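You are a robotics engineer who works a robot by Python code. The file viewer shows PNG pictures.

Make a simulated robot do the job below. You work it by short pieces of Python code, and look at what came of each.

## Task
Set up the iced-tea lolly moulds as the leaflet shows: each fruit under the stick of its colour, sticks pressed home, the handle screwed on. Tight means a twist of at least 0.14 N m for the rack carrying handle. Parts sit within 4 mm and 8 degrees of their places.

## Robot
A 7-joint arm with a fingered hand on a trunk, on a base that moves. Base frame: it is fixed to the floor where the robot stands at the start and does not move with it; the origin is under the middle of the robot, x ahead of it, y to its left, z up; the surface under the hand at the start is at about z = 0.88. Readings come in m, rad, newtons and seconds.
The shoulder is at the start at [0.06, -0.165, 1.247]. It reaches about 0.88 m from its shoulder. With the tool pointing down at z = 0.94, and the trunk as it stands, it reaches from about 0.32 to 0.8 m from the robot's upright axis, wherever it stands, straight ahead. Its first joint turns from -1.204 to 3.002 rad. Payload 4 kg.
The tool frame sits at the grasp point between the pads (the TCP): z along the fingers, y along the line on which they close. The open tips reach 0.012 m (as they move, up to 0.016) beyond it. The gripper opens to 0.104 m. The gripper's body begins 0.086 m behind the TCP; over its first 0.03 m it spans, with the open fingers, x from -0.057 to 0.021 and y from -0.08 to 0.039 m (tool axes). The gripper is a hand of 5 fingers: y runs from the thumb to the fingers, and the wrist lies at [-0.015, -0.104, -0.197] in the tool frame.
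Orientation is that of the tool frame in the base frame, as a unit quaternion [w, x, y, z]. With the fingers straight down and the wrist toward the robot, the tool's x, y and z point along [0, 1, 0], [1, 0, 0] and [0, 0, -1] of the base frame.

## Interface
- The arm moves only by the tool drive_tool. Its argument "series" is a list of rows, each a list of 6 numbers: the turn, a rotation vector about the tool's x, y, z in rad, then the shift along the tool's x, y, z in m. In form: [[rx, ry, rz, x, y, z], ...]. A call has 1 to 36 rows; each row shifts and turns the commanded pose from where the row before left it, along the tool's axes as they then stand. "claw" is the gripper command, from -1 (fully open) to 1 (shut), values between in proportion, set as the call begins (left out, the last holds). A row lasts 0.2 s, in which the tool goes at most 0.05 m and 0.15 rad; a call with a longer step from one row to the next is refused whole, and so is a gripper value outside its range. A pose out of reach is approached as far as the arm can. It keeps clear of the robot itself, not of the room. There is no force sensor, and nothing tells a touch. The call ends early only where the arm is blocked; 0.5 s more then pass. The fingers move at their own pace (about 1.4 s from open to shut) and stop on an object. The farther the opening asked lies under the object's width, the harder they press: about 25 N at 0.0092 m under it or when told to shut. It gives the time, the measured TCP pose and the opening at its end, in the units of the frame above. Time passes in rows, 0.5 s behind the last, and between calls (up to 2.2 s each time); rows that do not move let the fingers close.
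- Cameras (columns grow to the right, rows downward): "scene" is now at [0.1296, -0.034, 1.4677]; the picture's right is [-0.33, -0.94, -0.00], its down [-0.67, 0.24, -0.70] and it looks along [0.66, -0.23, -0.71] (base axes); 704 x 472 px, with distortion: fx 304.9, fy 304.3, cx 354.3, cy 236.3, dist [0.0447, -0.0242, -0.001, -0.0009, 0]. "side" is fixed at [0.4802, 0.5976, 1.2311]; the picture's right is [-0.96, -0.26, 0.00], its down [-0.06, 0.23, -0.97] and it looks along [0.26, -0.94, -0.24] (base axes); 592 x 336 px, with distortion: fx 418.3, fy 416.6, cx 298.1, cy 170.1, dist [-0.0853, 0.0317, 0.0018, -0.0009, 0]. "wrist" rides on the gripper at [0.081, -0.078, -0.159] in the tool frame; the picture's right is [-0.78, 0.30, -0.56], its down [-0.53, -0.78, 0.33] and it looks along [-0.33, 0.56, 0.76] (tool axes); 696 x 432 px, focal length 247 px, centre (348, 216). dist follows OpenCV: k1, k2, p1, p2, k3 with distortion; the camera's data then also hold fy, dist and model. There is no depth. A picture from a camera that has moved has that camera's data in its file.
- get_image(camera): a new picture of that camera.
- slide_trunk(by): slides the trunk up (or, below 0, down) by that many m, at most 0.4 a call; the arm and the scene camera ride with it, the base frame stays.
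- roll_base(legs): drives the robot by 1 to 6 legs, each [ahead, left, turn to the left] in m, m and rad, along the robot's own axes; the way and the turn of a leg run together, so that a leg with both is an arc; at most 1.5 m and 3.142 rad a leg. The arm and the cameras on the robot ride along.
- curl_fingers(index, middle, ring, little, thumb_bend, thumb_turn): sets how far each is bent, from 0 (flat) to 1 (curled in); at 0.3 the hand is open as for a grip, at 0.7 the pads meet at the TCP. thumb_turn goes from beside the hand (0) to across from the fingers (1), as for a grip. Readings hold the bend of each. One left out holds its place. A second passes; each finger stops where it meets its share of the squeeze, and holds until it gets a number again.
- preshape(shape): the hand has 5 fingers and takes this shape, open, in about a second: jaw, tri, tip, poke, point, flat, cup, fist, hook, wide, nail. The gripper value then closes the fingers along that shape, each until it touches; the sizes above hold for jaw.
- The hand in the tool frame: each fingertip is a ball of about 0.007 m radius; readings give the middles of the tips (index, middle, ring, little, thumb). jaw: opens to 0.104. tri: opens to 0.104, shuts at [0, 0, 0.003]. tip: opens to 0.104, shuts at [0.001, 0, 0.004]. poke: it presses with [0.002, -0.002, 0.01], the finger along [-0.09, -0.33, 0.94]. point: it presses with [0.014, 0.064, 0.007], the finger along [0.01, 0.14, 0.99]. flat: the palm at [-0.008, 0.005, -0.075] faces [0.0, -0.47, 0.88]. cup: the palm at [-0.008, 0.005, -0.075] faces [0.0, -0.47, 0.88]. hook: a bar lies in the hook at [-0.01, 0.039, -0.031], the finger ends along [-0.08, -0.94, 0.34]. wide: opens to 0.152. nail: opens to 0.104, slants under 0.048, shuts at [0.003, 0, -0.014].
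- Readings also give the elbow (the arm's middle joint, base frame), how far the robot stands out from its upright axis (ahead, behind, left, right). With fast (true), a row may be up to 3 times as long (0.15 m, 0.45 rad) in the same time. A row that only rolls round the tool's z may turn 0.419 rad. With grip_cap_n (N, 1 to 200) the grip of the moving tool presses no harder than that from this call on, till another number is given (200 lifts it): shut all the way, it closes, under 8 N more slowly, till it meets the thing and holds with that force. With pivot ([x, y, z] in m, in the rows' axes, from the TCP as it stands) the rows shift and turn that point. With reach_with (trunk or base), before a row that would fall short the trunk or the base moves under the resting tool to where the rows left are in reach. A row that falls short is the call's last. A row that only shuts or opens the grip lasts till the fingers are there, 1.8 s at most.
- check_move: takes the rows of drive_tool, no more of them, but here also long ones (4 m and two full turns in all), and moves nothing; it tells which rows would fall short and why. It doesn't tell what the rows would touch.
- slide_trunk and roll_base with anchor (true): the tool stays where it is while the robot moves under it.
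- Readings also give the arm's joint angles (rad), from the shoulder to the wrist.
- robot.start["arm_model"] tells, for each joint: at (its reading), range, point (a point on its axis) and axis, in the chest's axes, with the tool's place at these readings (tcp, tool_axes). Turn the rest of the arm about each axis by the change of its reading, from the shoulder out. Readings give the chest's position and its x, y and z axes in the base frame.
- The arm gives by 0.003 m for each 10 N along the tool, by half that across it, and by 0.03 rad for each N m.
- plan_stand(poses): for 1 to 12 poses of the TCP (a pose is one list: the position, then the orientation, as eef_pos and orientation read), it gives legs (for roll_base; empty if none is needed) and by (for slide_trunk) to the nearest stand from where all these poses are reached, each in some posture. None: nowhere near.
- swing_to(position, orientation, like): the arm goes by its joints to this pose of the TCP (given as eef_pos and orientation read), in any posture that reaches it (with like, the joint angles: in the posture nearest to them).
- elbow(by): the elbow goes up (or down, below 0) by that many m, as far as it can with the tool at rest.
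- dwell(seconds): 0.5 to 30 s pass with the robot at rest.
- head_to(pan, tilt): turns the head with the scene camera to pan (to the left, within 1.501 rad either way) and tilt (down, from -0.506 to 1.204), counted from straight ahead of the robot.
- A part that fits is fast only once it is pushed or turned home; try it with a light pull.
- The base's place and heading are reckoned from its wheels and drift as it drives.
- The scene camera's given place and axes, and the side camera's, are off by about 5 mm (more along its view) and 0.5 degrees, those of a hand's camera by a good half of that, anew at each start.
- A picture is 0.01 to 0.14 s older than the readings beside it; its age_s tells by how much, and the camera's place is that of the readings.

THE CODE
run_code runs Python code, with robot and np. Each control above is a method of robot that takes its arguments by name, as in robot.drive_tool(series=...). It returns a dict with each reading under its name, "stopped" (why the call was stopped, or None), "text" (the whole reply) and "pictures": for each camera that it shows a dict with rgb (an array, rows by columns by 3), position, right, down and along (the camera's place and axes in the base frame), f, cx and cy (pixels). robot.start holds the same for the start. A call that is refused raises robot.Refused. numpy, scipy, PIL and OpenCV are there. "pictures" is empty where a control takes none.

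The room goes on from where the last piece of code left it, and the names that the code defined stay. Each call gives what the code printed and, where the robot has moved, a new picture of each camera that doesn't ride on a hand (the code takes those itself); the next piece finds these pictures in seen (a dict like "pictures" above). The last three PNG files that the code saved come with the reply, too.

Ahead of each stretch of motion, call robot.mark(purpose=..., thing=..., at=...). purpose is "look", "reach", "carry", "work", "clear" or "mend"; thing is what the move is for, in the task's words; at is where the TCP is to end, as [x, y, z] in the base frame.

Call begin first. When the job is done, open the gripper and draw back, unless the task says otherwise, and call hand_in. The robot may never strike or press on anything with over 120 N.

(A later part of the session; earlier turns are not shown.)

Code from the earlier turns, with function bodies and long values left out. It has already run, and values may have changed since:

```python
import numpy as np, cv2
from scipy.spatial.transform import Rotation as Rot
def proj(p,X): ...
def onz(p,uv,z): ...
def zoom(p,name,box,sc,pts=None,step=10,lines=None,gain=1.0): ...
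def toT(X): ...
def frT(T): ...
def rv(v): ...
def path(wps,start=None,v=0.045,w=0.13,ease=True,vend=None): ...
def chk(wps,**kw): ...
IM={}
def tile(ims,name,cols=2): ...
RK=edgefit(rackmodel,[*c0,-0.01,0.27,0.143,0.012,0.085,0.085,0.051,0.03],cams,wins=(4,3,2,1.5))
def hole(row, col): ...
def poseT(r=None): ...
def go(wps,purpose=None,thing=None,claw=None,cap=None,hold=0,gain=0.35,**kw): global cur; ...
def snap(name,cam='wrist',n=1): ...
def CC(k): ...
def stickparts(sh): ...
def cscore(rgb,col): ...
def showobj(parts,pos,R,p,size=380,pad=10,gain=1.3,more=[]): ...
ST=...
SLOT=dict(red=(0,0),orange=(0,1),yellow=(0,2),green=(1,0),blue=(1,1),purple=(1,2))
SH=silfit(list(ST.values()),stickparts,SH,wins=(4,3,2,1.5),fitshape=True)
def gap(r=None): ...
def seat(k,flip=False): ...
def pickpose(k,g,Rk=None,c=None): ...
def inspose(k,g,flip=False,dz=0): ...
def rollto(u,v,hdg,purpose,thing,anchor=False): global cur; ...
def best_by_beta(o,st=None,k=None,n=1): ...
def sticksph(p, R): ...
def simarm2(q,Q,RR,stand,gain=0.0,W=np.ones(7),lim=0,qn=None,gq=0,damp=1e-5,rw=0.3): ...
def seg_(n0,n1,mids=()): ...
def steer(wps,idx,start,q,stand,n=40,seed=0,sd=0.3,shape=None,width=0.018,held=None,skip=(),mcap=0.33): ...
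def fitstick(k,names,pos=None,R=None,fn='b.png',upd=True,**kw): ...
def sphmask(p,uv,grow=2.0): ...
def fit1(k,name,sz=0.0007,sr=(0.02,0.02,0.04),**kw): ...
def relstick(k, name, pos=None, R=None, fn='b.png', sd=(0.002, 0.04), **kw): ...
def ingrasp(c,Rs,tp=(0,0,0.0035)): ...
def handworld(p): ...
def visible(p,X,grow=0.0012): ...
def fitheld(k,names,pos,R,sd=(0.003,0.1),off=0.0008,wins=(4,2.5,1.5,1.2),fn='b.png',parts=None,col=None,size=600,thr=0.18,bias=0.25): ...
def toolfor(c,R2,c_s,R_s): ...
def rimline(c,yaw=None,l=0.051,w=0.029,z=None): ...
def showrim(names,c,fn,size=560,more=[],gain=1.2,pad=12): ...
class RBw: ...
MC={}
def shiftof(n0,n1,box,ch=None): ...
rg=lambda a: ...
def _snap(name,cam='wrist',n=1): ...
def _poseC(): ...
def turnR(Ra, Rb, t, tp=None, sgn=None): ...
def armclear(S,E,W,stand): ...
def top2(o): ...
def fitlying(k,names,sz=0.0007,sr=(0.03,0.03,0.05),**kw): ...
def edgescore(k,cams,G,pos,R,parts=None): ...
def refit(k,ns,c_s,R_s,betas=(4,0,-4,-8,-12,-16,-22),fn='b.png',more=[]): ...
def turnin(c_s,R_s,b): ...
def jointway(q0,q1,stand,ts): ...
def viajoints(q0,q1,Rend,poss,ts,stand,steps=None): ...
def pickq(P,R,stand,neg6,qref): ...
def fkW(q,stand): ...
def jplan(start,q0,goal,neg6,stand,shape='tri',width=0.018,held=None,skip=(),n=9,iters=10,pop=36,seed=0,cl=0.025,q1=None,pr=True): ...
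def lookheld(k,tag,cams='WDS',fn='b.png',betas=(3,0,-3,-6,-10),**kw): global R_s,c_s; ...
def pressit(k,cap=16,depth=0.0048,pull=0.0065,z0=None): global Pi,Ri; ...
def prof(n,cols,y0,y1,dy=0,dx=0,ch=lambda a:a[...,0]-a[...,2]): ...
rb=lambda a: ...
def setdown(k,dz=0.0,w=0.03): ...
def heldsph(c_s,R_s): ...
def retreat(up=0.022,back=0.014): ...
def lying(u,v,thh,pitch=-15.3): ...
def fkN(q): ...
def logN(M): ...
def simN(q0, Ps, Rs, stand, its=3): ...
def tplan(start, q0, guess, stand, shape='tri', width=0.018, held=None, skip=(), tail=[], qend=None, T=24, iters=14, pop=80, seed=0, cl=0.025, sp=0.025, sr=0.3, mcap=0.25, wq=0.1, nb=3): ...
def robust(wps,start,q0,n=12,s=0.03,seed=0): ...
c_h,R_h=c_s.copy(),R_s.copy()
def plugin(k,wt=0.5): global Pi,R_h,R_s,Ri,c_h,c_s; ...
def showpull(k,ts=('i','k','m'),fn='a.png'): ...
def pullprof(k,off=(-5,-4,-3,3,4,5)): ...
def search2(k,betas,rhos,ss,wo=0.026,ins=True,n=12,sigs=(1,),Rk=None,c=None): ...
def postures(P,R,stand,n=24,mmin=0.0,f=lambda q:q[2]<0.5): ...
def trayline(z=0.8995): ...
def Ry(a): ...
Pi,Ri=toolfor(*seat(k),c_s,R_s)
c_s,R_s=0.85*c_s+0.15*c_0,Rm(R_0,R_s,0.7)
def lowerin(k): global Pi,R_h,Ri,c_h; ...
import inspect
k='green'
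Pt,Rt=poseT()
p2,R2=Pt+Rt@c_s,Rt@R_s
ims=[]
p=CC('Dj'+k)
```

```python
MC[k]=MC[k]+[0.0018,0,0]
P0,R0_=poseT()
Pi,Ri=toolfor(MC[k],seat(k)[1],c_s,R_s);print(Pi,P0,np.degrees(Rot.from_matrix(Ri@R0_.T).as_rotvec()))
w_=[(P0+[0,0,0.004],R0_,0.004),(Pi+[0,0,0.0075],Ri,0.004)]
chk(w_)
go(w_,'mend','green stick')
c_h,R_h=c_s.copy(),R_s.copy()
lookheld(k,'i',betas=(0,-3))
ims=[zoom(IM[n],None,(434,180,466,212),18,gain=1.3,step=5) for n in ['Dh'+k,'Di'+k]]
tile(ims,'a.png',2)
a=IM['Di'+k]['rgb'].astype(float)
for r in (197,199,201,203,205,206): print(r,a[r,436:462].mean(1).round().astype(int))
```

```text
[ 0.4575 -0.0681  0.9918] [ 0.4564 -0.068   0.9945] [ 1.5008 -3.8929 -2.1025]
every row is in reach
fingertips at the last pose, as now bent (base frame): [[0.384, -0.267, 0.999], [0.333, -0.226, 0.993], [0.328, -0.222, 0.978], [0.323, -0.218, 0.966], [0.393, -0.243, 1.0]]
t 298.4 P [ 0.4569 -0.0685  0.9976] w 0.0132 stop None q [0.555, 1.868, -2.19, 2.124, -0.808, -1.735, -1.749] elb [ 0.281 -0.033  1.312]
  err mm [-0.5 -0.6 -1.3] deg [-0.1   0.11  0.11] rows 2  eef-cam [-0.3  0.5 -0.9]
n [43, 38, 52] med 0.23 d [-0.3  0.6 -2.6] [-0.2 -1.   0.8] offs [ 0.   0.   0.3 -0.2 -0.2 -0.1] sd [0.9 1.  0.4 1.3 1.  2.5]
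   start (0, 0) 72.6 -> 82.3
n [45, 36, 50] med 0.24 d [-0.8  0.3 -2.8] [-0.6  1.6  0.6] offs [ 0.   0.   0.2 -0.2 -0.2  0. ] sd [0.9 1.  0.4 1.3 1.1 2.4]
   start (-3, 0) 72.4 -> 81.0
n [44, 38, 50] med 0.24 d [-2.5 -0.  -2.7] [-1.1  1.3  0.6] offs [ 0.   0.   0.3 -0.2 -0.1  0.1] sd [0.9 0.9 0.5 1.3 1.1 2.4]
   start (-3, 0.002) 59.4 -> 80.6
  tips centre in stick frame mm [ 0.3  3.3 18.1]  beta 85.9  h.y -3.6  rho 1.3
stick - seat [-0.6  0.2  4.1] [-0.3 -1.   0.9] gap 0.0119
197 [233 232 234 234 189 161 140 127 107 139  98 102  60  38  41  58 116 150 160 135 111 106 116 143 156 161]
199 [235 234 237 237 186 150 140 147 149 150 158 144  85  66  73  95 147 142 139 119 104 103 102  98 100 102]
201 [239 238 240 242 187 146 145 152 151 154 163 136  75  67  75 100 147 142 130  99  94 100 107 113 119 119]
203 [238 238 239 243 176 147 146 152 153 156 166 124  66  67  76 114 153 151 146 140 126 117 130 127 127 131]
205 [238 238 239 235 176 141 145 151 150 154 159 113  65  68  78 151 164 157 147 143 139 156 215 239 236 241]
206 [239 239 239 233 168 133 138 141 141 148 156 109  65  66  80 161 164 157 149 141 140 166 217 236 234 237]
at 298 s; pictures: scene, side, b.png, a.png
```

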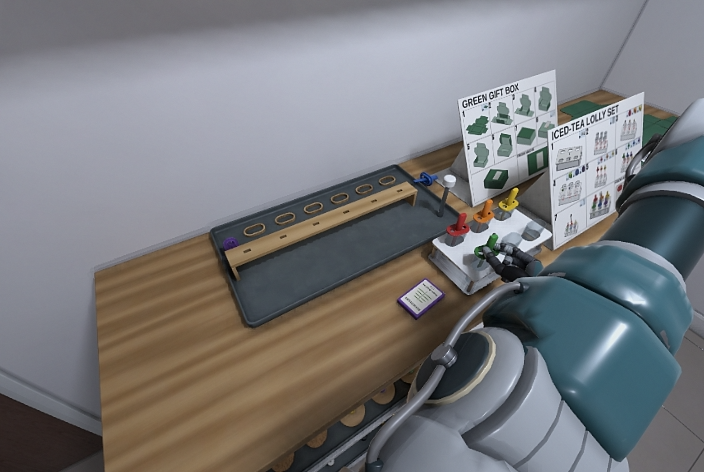

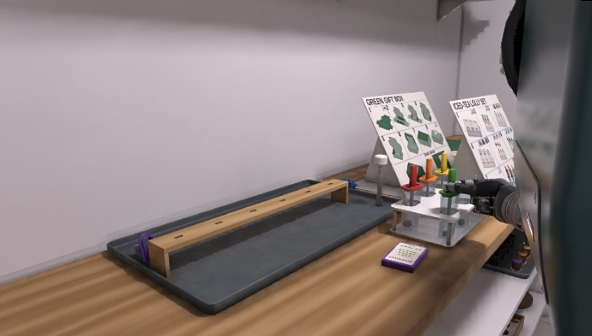

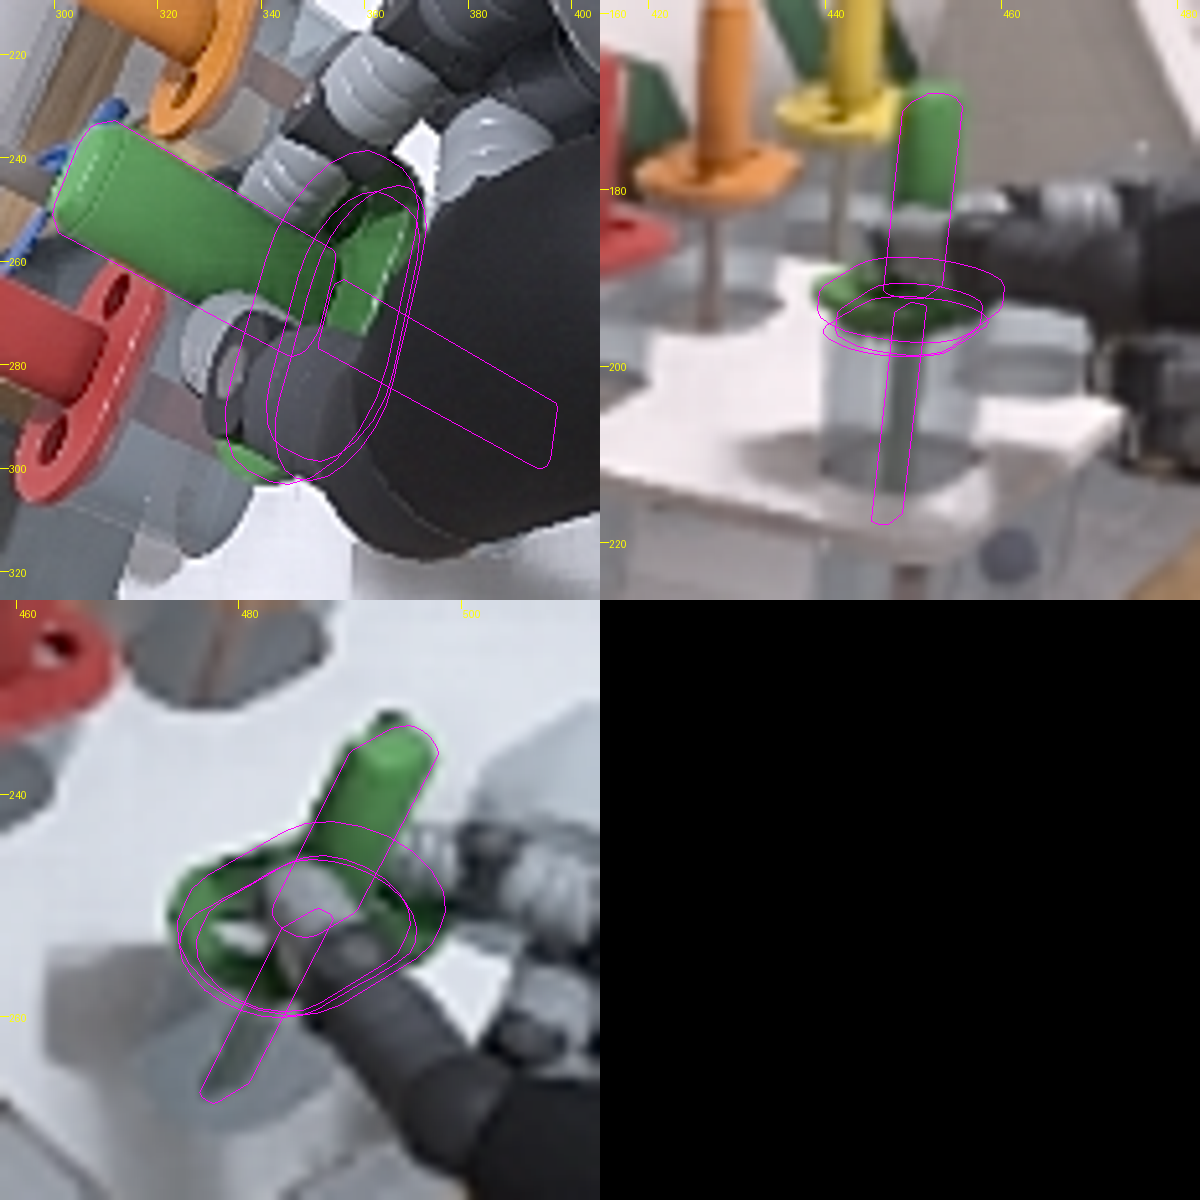

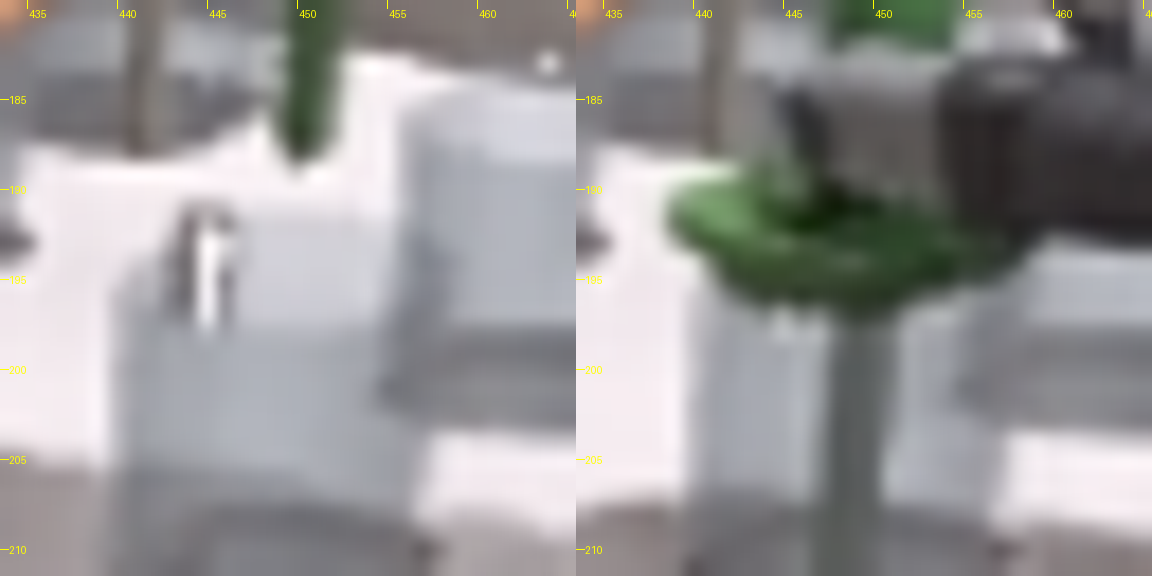

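```python
Pi,Ri=toolfor(MC[k],seat(k)[1],c_s,R_s);c_h,R_h=c_s.copy(),R_s.copy();print(Pi,poseT()[0])
go([(Pi+[0.0002,0,0.0032],Ri,0.002),(Pi+[0.0002,0,0],Ri,0.002)],'carry','green stick')
lookheld(k,'j',betas=(0,-3))
ims=[zoom(IM[n],None,(434,180,466,212),18,gain=1.3,step=5) for n in ['Di'+k,'Dj'+k]]
tile(ims,'a.png',2)
a=IM['Dj'+k]['rgb'].astype(float)
for r in (199,201,203,205,206): print(r,a[r,436:462].mean(1).round().astype(int))
```

```text
[ 0.4581 -0.0687  0.9945] [ 0.4572 -0.0685  0.9985]
t 299.4 P [ 0.4578 -0.0685  0.9961] w 0.0131 stop None q [0.557, 1.871, -2.178, 2.131, -0.789, -1.716, -1.763] elb [ 0.282 -0.035  1.316]
  err mm [0.3 0.4 2.1] deg [-0.07  0.04  0.09] rows 4  eef-cam [-1.6 -0.4 -0.9]
n [48, 34, 47] med 0.24 d [-0.1 -0.9  1.4] [-0.5  1.8  1.5] offs [ 0.   0.   0.4 -0.2 -0.2 -0.3] sd [0.9 0.9 0.4 1.4 1.2 2.6]
   start (0, 0) 68.7 -> 79.8
n [48, 32, 46] med 0.26 d [-2.4 -1.2  1.4] [-0.9  4.   1.4] offs [ 0.   0.   0.5 -0.1 -0.2 -0.1] sd [1.  1.  0.4 1.4 1.2 2.7]
   start (-3, 0.002) 63.4 -> 78.9
n [48, 32, 46] med 0.23 d [-1.7 -1.1  1.5] [-0.7  1.4  1.4] offs [ 0.   0.   0.5 -0.2 -0.2 -0.2] sd [1.  0.9 0.4 1.4 1.2 2.6]
   start (0, 0.002) 63.1 -> 79.5
  tips centre in stick frame mm [ 1.2  3.8 16.6]  beta 87.7  h.y -4.2  rho 2.7
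stick - seat [ 0.3 -0.7  2.8] [-0.6  1.8  1.6] gap 0.011
199 [234 236 237 239 173 142 143 151 149 152 158 136  76  64  73  94 149 144 140 119 104 101 102  98 100 101]
201 [239 239 240 244 178 148 145 152 151 154 163 136  76  66  72  95 148 143 129  99  95 102 108 113 119 120]
203 [237 238 239 233 177 140 146 151 155 158 166 138  77  68  76 113 153 149 145 140 127 121 129 128 127 132]
205 [239 238 239 235 177 142 147 152 153 157 164 122  67  69  77 119 164 157 149 143 142 168 223 241 238 243]
206 [239 239 239 231 161 133 139 142 144 152 162 121  67  68  74 119 164 157 149 143 143 176 222 236 234 239]
at 299 s; pictures: scene, side, b.png, a.png
```

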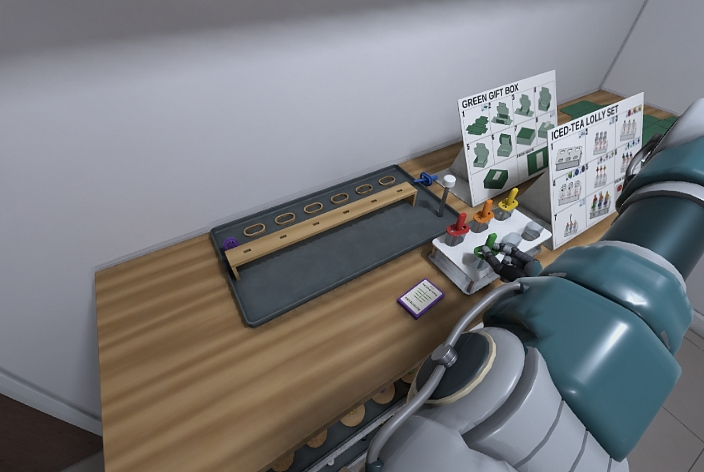

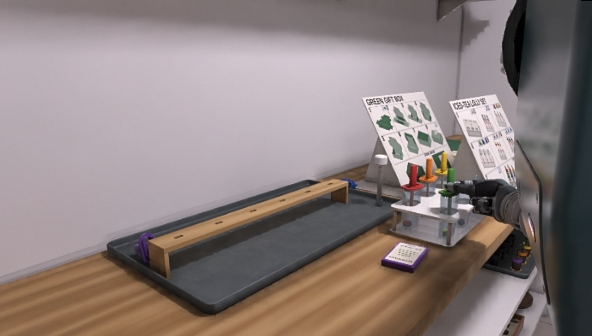

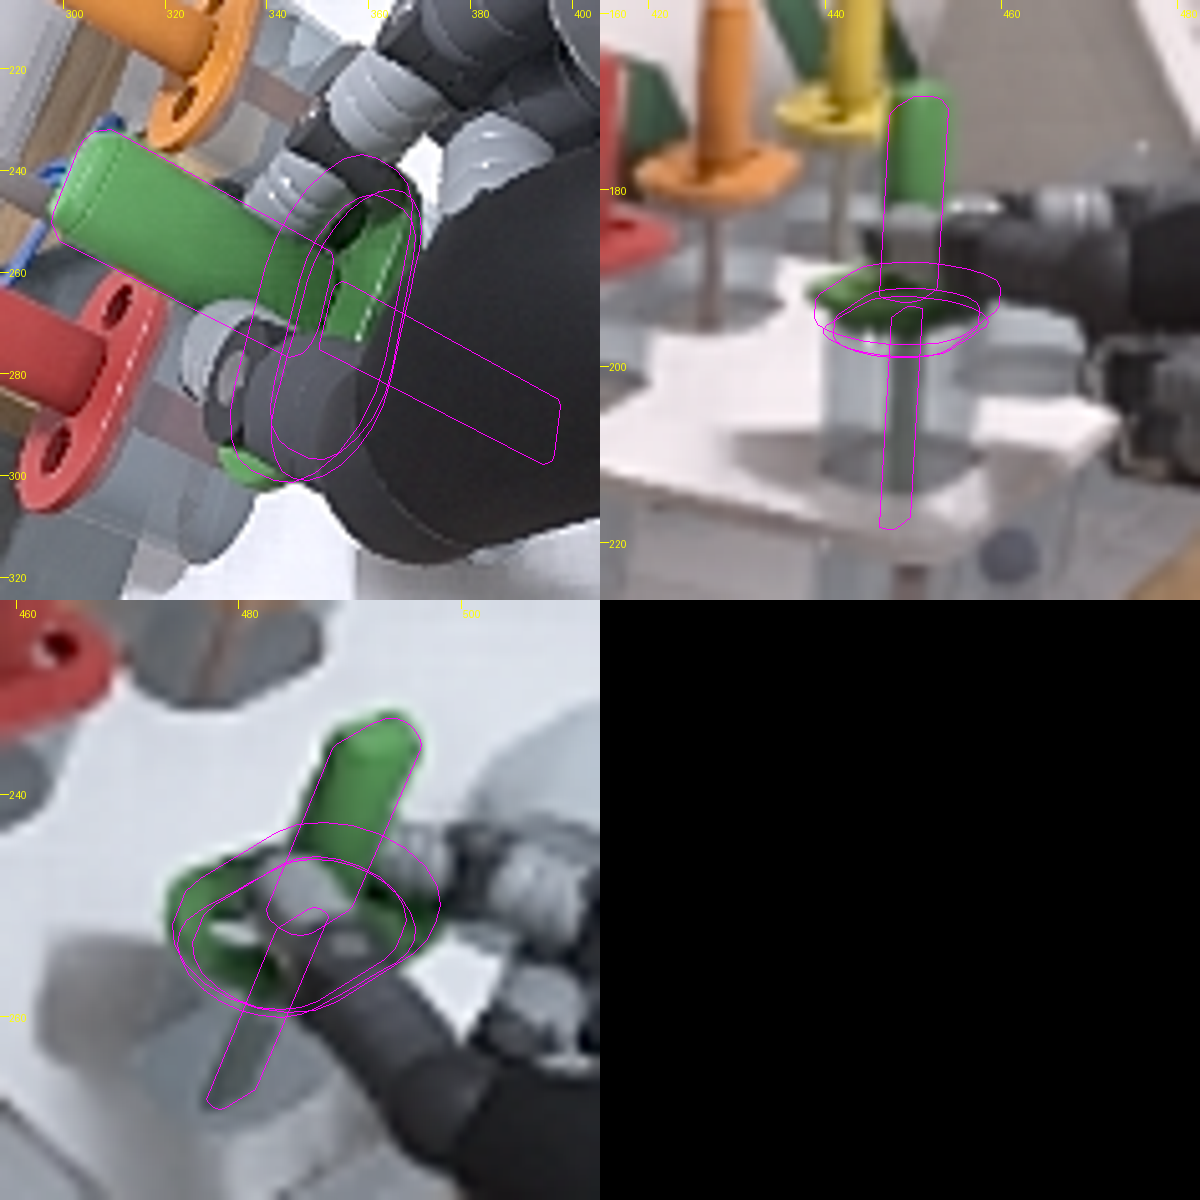

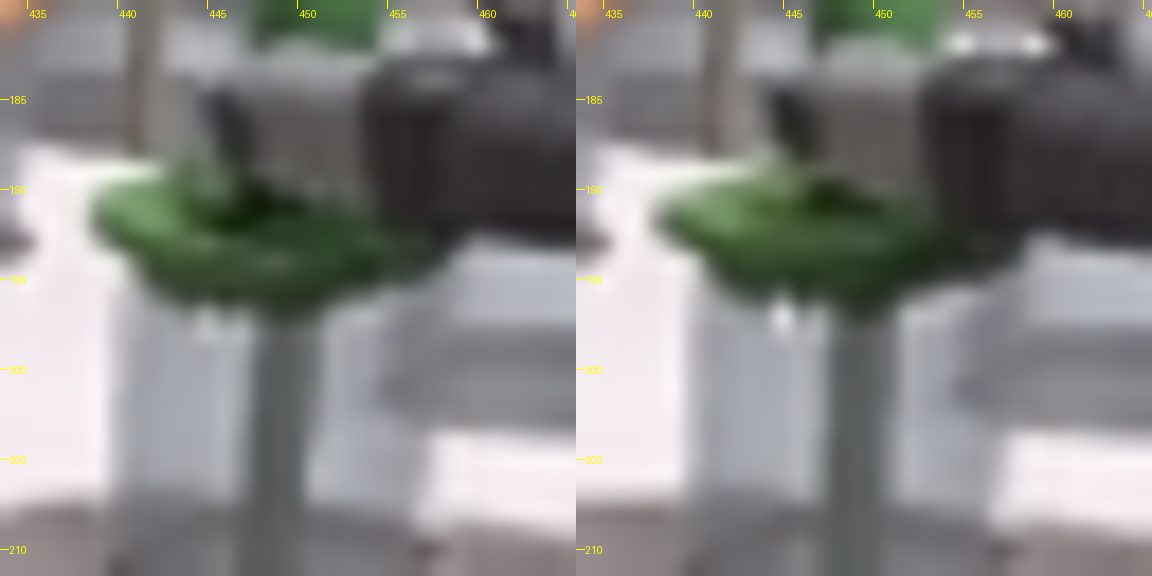

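```python
print(RK, hole(*SLOT[k]), hole(*SLOT['red']),hole(*SLOT['orange']),hole(*SLOT['yellow']))
showrim(['Wh'+k,'Sh'+k,'Dh'+k,'Wpyellow'],MC[k],'a.png',size=600,gain=1.2)
print([n for n in IM if n.endswith(k)])
```

```text
[ 0.5047 -0.1539  0.9436 -0.0027  0.2678  0.139   0.0117  0.0836  0.0846  0.052   0.0294] [ 0.4629 -0.0694  0.    ] [ 0.5469 -0.0696  0.    ] [ 0.5467 -0.154   0.    ] [ 0.5465 -0.2384  0.    ]
['Wagreen', 'Dagreen', 'Wbgreen', 'Dbgreen', 'Whgreen', 'Dhgreen', 'Shgreen', 'Wigreen', 'Digreen', 'Sigreen', 'Wjgreen', 'Djgreen', 'Sjgreen']
at 299 s; pictures: a.png
```

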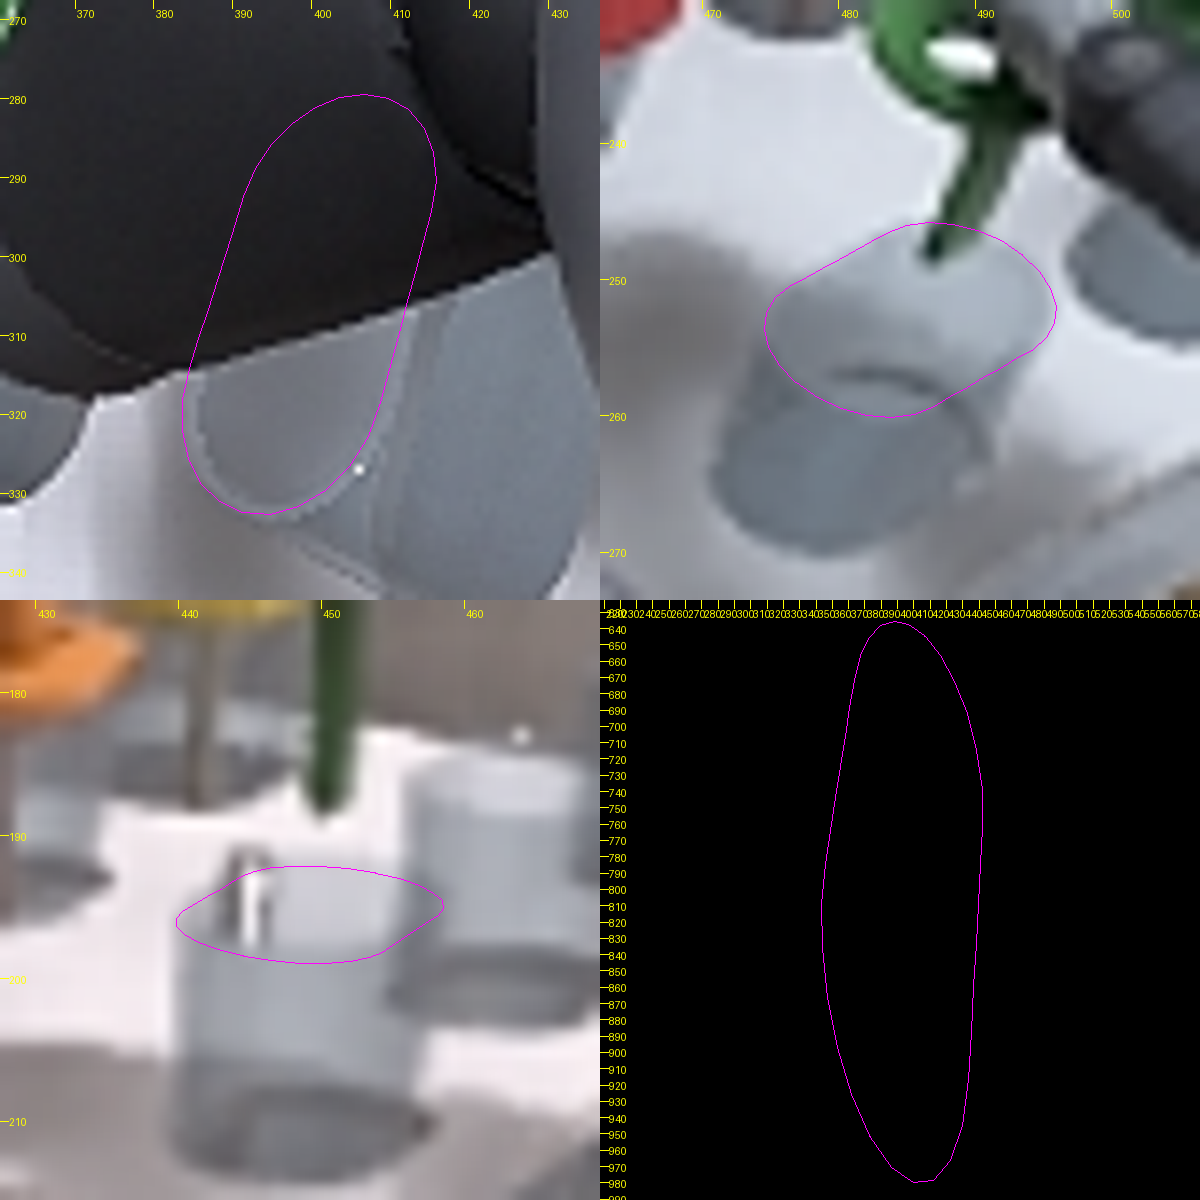

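```python
snap('Dj2'+k,'side',12);snap('Sj2'+k,'scene',12);snap('Wj2'+k,'wrist',6)
ims=[]
for n in ['Wi','Wj2']:
    ims.append(zoom(IM[n+k],None,(295,225,385,315),6.6,gain=1.8,step=10))
for n in ['Si','Sj2']:
    ims.append(zoom(IM[n+k],None,(468,230,504,266),16.5,gain=1.4,step=5))
tile(ims,'a.png',2)
ims=[]
for n in ['Di','Dj2']:
    ims.append(zoom(IM[n+k],None,(434,180,466,212),18,gain=2,step=5))
for n in ['Djred','Dired']:
    c=proj(CC(n),frT(MC['red']))[0].astype(int)
    ims.append(zoom(IM[n],None,(c[0]-16,c[1]-16,c[0]+16,c[1]+16),18,gain=1.5,step=5))
tile(ims,'b.png',2)
```

```text
at 299 s; pictures: a.png, b.png
```

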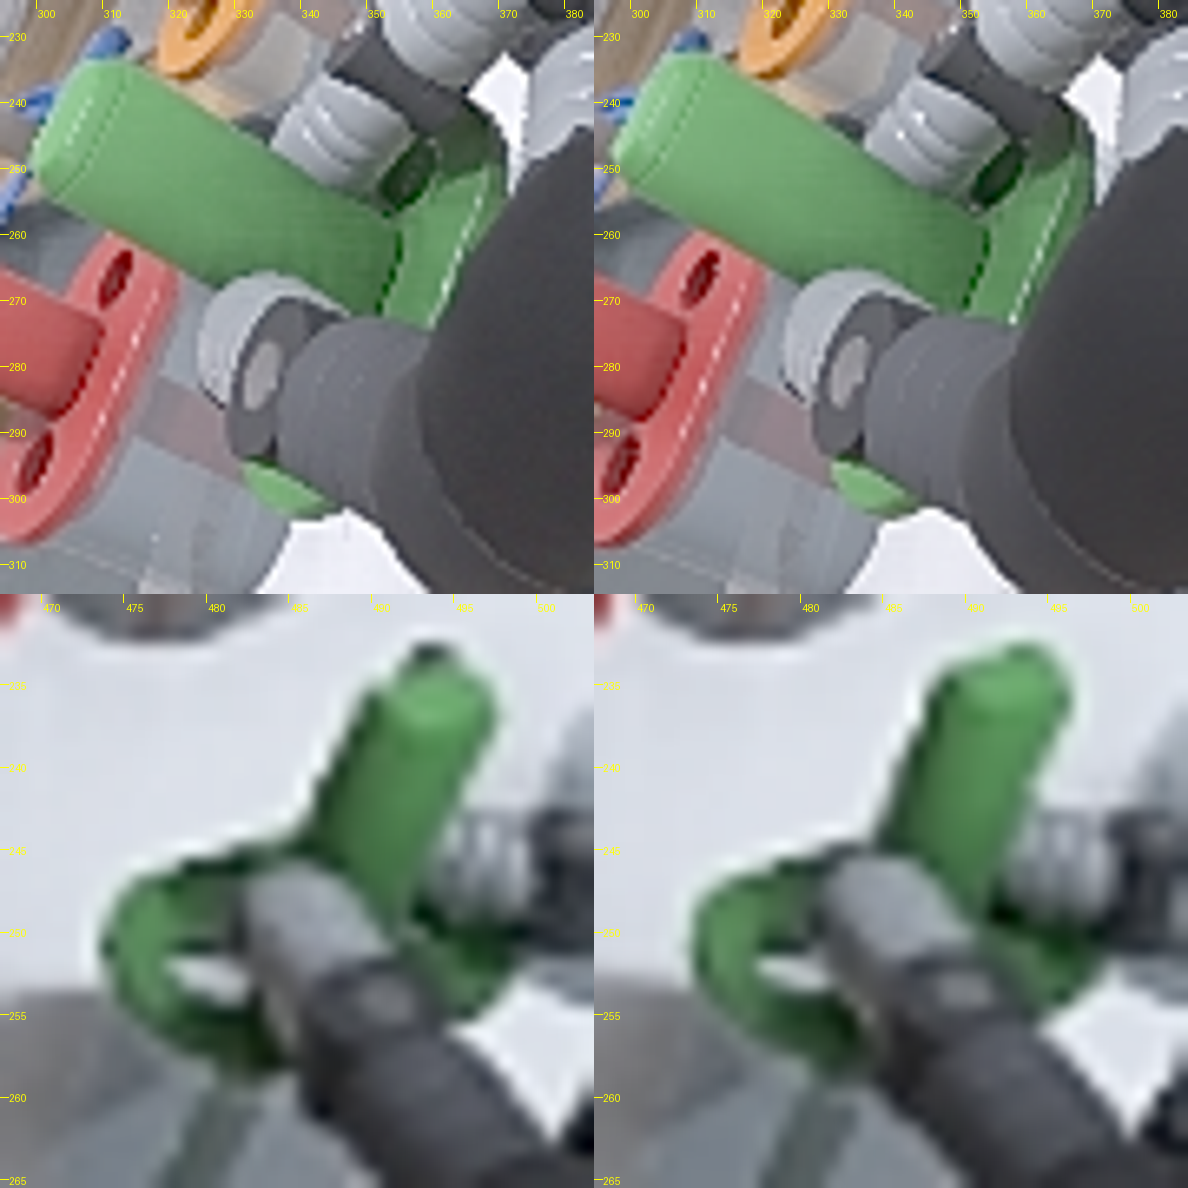

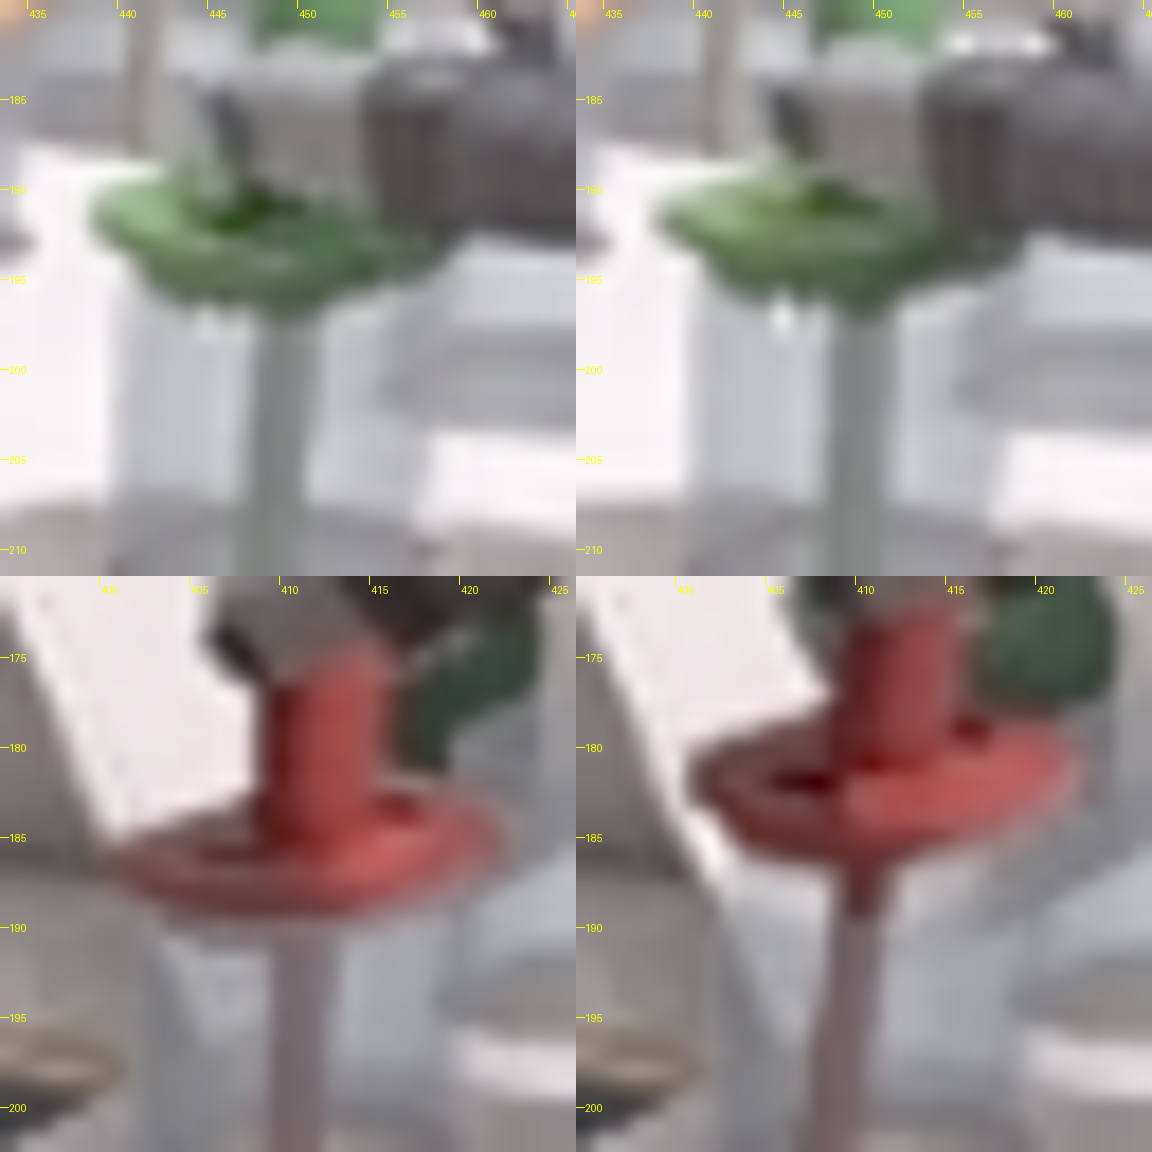

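```python
Pt,Rt=IM['Wj'+k]['pose']
for n in ['Wj2','Dj2','Sj2']: IM[n+k]['pose']=(Pt,Rt)
for dr in ([0,0,0],[3,0,0],[3,2,-3],[0,2,-3]):
    R_=rv(np.radians(dr))@Rt@R_s
    p2,R2=fitheld(k,['Wj2'+k,'Dj2'+k,'Sj2'+k],Pt+Rt@c_s+[0,0,0.0005],R_,off=0.002,thr=0.1,fn='b.png' if dr==[3,2,-3] else None,wins=(2.5,2,1.5,1.2,1.2))
    cams=[CC(n+k) for n in ['Wj2','Dj2','Sj2']];G=[cscore(p['rgb'],ST[k][2]) for p in cams]
    print(((p2-MC[k])*1e3).round(1),np.degrees(Rot.from_matrix(R2@seat(k)[1].T).as_rotvec()).round(1))
import dis
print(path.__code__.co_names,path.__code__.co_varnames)
```

```text
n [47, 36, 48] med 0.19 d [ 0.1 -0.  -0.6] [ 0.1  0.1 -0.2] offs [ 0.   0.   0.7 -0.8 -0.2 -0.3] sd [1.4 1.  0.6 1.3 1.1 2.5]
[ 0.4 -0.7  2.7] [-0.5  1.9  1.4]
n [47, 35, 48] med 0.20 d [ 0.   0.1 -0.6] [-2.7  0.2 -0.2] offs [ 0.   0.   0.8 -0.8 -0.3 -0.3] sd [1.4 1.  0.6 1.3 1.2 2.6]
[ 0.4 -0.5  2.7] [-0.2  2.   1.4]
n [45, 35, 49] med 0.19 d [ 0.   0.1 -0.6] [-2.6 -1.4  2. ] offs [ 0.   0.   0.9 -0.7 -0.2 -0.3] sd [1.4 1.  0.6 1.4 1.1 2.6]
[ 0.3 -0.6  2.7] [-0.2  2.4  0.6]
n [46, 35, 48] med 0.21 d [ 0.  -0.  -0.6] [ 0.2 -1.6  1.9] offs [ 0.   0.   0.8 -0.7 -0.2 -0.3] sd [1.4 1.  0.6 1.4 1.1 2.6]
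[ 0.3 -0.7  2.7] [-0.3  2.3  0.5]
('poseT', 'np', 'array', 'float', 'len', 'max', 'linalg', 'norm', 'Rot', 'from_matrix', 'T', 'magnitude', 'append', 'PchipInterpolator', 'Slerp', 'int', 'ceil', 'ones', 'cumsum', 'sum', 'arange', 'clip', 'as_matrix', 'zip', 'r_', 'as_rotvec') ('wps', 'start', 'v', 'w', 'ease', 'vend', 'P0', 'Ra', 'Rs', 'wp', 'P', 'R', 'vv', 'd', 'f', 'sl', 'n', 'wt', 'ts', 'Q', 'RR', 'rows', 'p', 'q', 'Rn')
at 299 s; pictures: b.png
```

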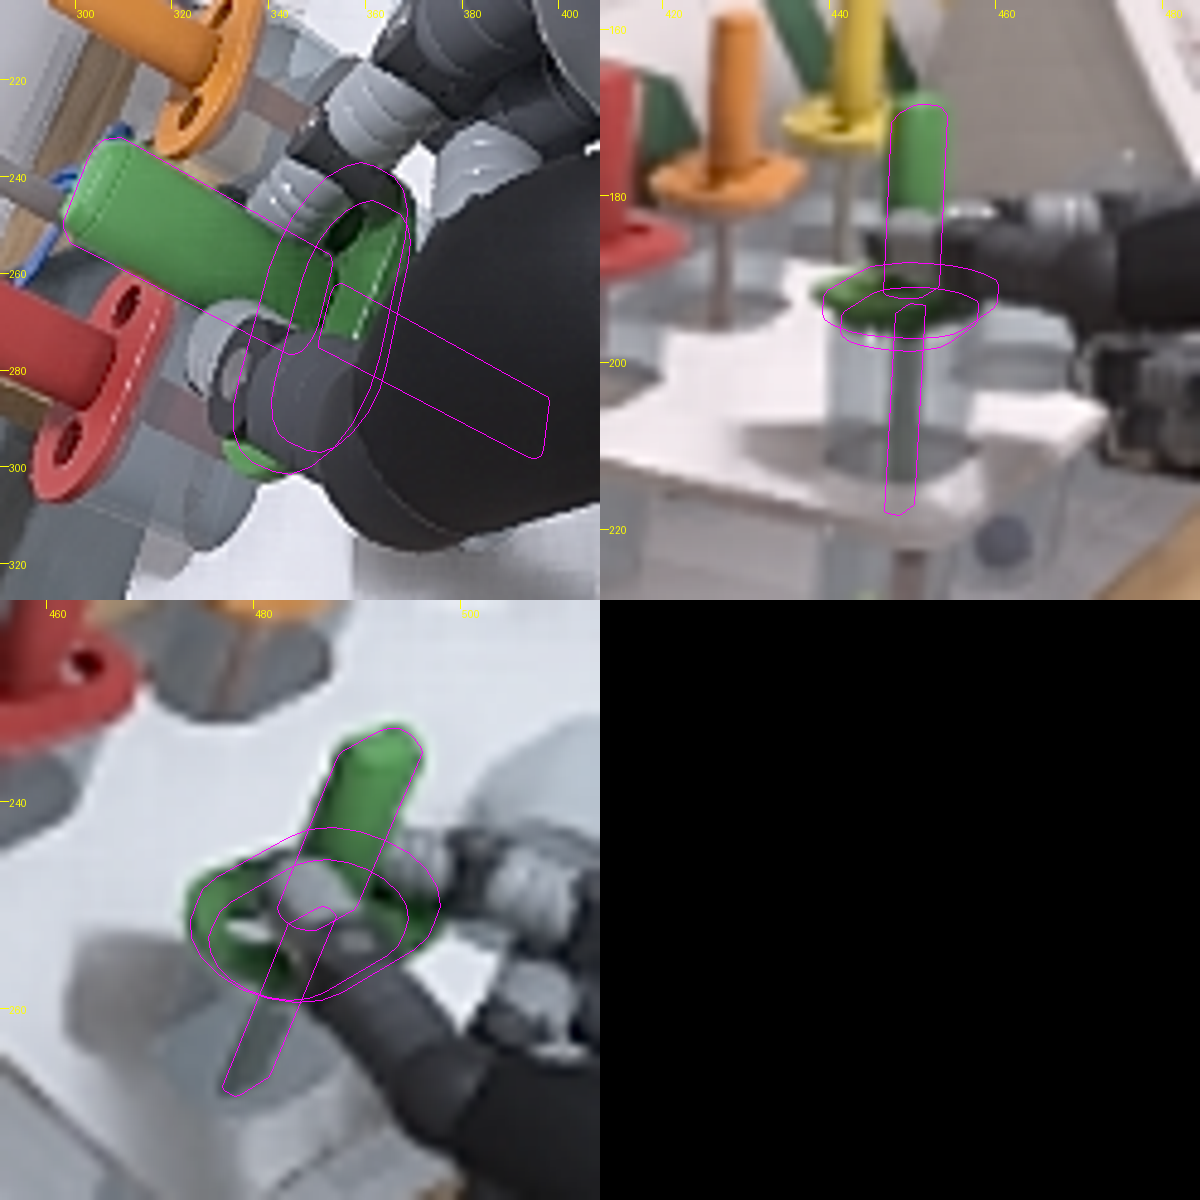

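```python
from scipy.ndimage import map_coordinates
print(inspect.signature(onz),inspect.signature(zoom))
def ridge(n,a,b,w=2.5,N=24):
    img=IM[n]['rgb'].astype(float).min(2);a=np.array(a,float);b=np.array(b,float);d=(b-a)/np.linalg.norm(b-a);nn=np.array([-d[1],d[0]]);out=[]
    s=np.arange(-w,w+.01,0.05)
    for t in np.linspace(0,1,N):
        q=a+(b-a)*t+s[:,None]*nn;v=map_coordinates(img,[q[:,1],q[:,0]],order=3);j=v.argmax()
        if 0<j<len(s)-1: out.append(np.r_[q[j],v[j]-np.median(v)])
    return np.array(out)
def lineyaw(n,pts,z):
    P=np.array([np.ravel(onz(CC(n),q[:2],z)) for q in pts]);return P
n='Wj2'+k
for nm,a,b,z in(('green flange',(365.5,253),(358,272),0.9762+0.0045+0.0045),('red flange',(314,273),(306,290),0.9762+0.0045),('green top',(309,235.5),(301.5,249),0.9762+0.004+0.049)):
    r=ridge(n,a,b);P=lineyaw(n,r,z)
    print(nm,len(r),P[0],P[-1])
zoom(IM[n],'a.png',(295,225,385,315),13,gain=1.6,step=5)
```

```text
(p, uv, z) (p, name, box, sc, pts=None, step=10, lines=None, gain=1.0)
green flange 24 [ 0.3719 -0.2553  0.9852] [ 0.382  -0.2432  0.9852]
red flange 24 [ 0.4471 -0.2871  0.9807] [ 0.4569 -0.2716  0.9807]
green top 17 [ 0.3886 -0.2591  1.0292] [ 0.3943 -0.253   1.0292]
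at 299 s; pictures: a.png
```

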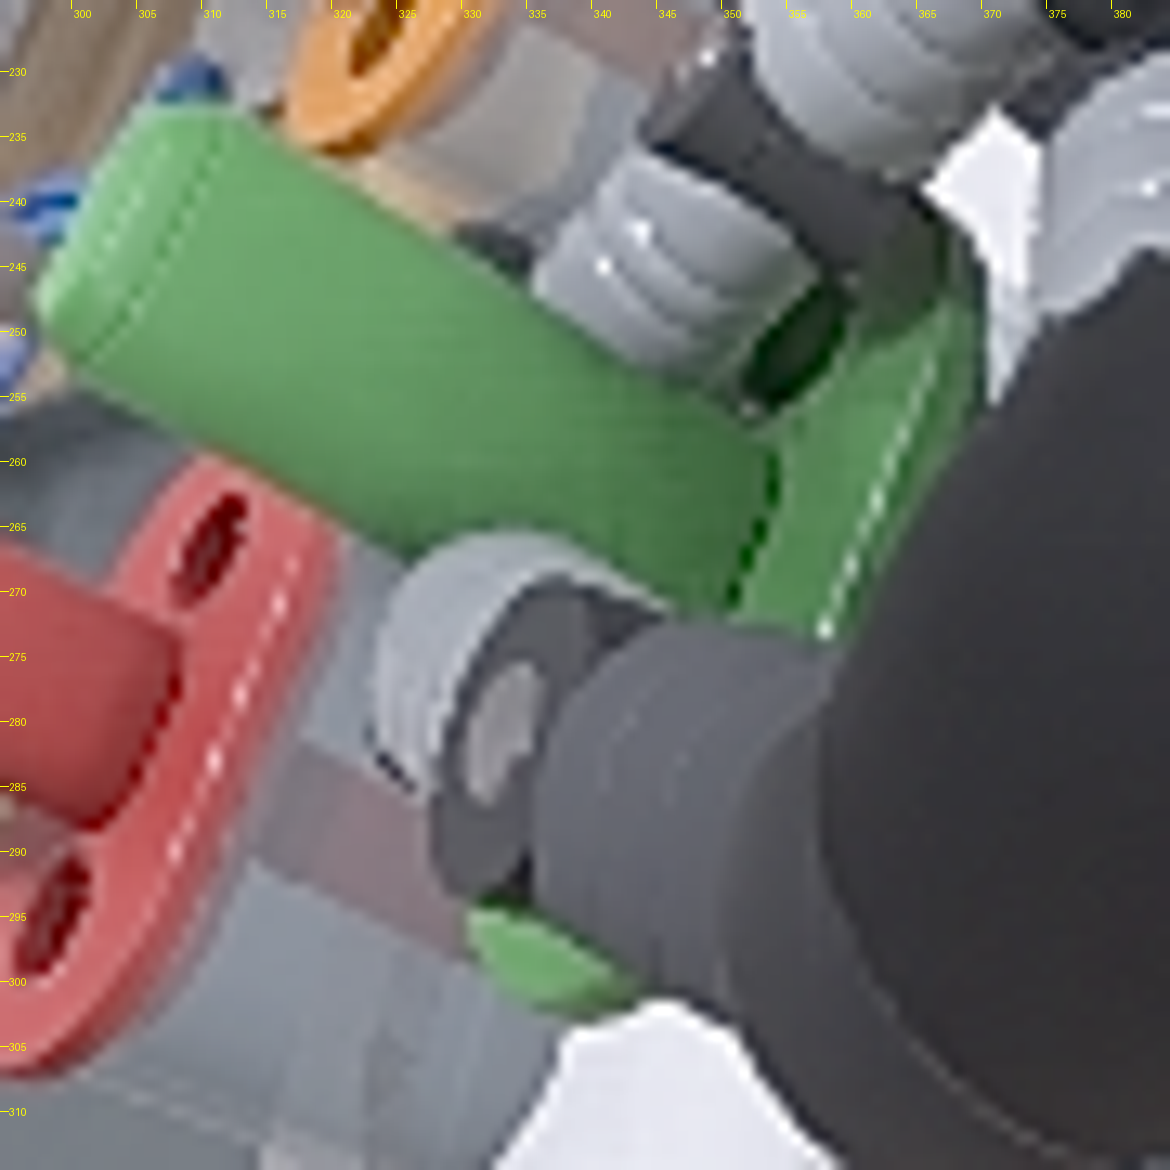

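```python
def lyaw(n,a,b,z,w=1.6):
    r=ridge(n,a,b,w=w);P=np.array([toT(np.ravel(onz(CC(n),q[:2],z))) for q in r]);c=np.polyfit(P[:,1],P[:,0],1)
    return -np.degrees(np.arctan(c[0])),P.mean(0).round(4),np.std(P[:,0]-np.polyval(c,P[:,1])).round(5),len(P)
for n in ['Wj2'+k]:
    print('green',lyaw(n,(366,252.5),(358,272.5),0.9852));print('red',lyaw(n,(317.3,267),(307,292),0.9807));print('top',lyaw(n,(308.5,235),(300,248.5),1.029))
n='Wi'+k
print('green',lyaw(n,(367.5,252.5),(359.5,272.5),0.9852));print('red',lyaw(n,(319.5,267),(309.5,292),0.9807))
n='Wh'+k
zoom(IM[n],'a.png',(295,225,385,315),13,gain=1.6,step=5)
```

```text
green (np.float64(-14.321794062639693), array([ 0.4467, -0.0689,  0.9852]), np.float64(0.00015), 24)
red (np.float64(-7.707938810273704), array([ 0.527 , -0.0675,  0.9807]), np.float64(0.00037), 24)
top (np.float64(-17.96461437120809), array([ 0.4628, -0.0696,  1.029 ]), np.float64(0.00023), 14)
green (np.float64(-11.883888031236989), array([ 0.4463, -0.0703,  0.9852]), np.float64(0.00023), 24)
red (np.float64(-7.597684261250801), array([ 0.5313, -0.0694,  0.9807]), np.float64(0.00057), 24)
at 299 s; pictures: a.png
```

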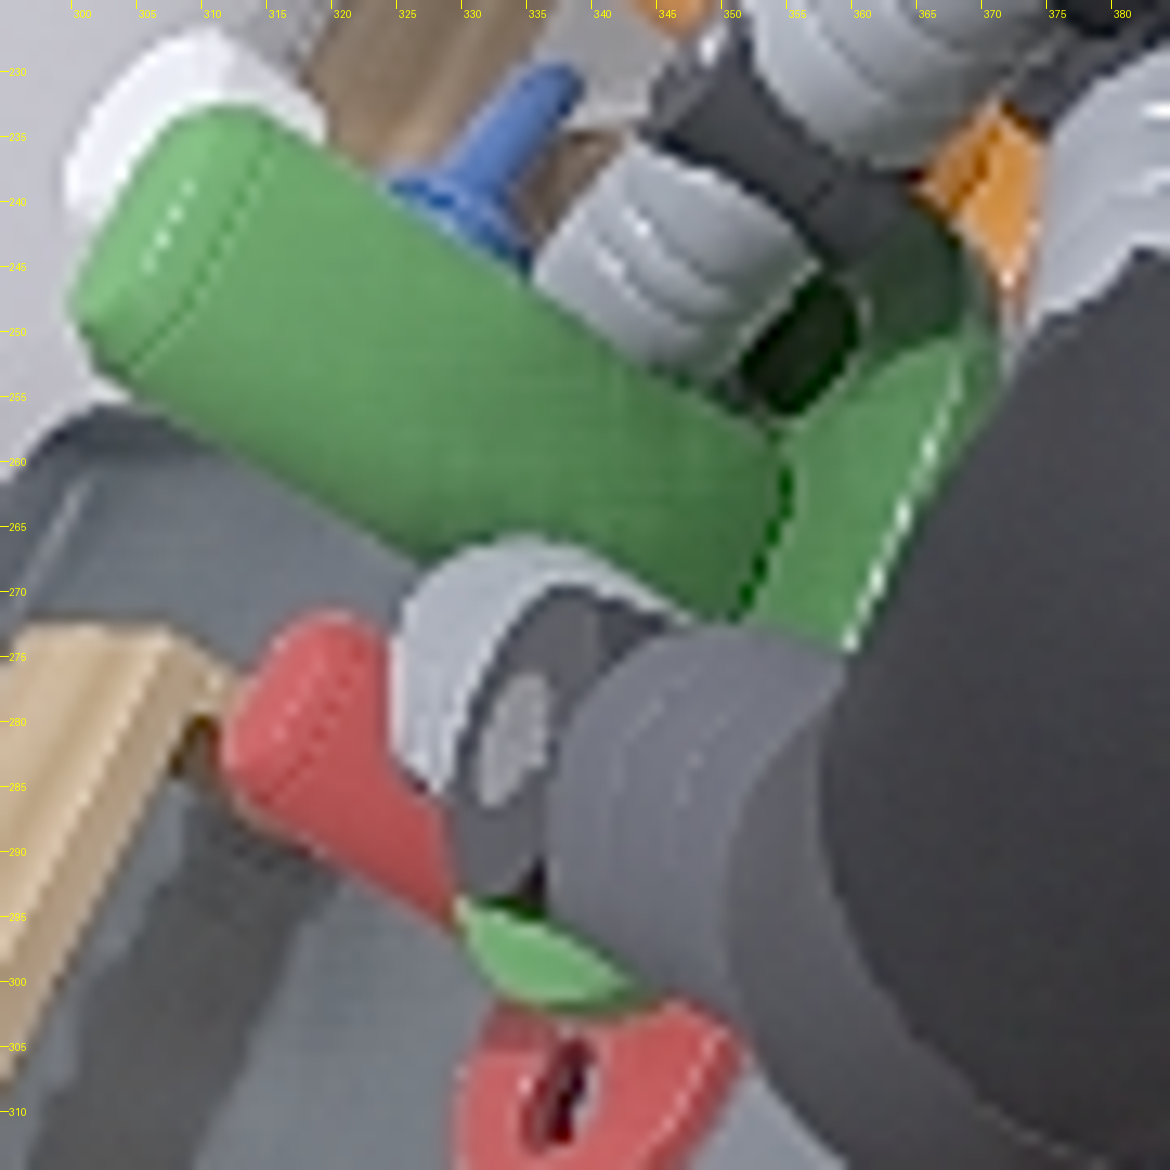

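```python
Ph,Rh=IM['Wh'+k]['pose']
c0=np.array([-0.0164,0.0008,0.0081]);R0h=np.array([[-0.0307,-0.1238,0.9918],[-0.999,-0.0286,-0.0345],[0.0326,-0.9919,-0.1228]])
for dr in ([0,0,0],[0,0,-7]):
    p2,R2=fitheld(k,['Wh'+k,'Dh'+k,'Sh'+k],Ph+Rh@c0,rv(np.radians(dr))@Rh@R0h,off=0.002,thr=0.1,fn='b.png' if dr[2] else 'a.png',wins=(2.5,2,1.5,1.2,1.2))
    print(((p2-MC[k])*1e3).round(1),np.degrees(Rot.from_matrix(R2@seat(k)[1].T).as_rotvec()).round(1))
```

```text
n [50, 53, 60] med 0.25 d [ 0.3 -0.4 -0.2] [-1.6 -0.4  3.8] offs [ 0.   0.   1.1 -0.6  0.2 -0.8] sd [1.3 0.8 0.6 1.2 0.7 2.2]
[ 1.1 -1.1 62.5] [-4.7 -1.   8.3]
n [45, 55, 72] med 0.30 d [ 0.4 -0.  -0.3] [-0.6 -0.2  7.4] offs [-0.   0.   1.2 -0.5  0.5 -1. ] sd [1.4 0.9 0.6 1.2 0.7 2.4]
[ 1.2 -0.7 62.4] [-3.6 -0.7  4.9]
at 299 s; pictures: a.png, b.png
```

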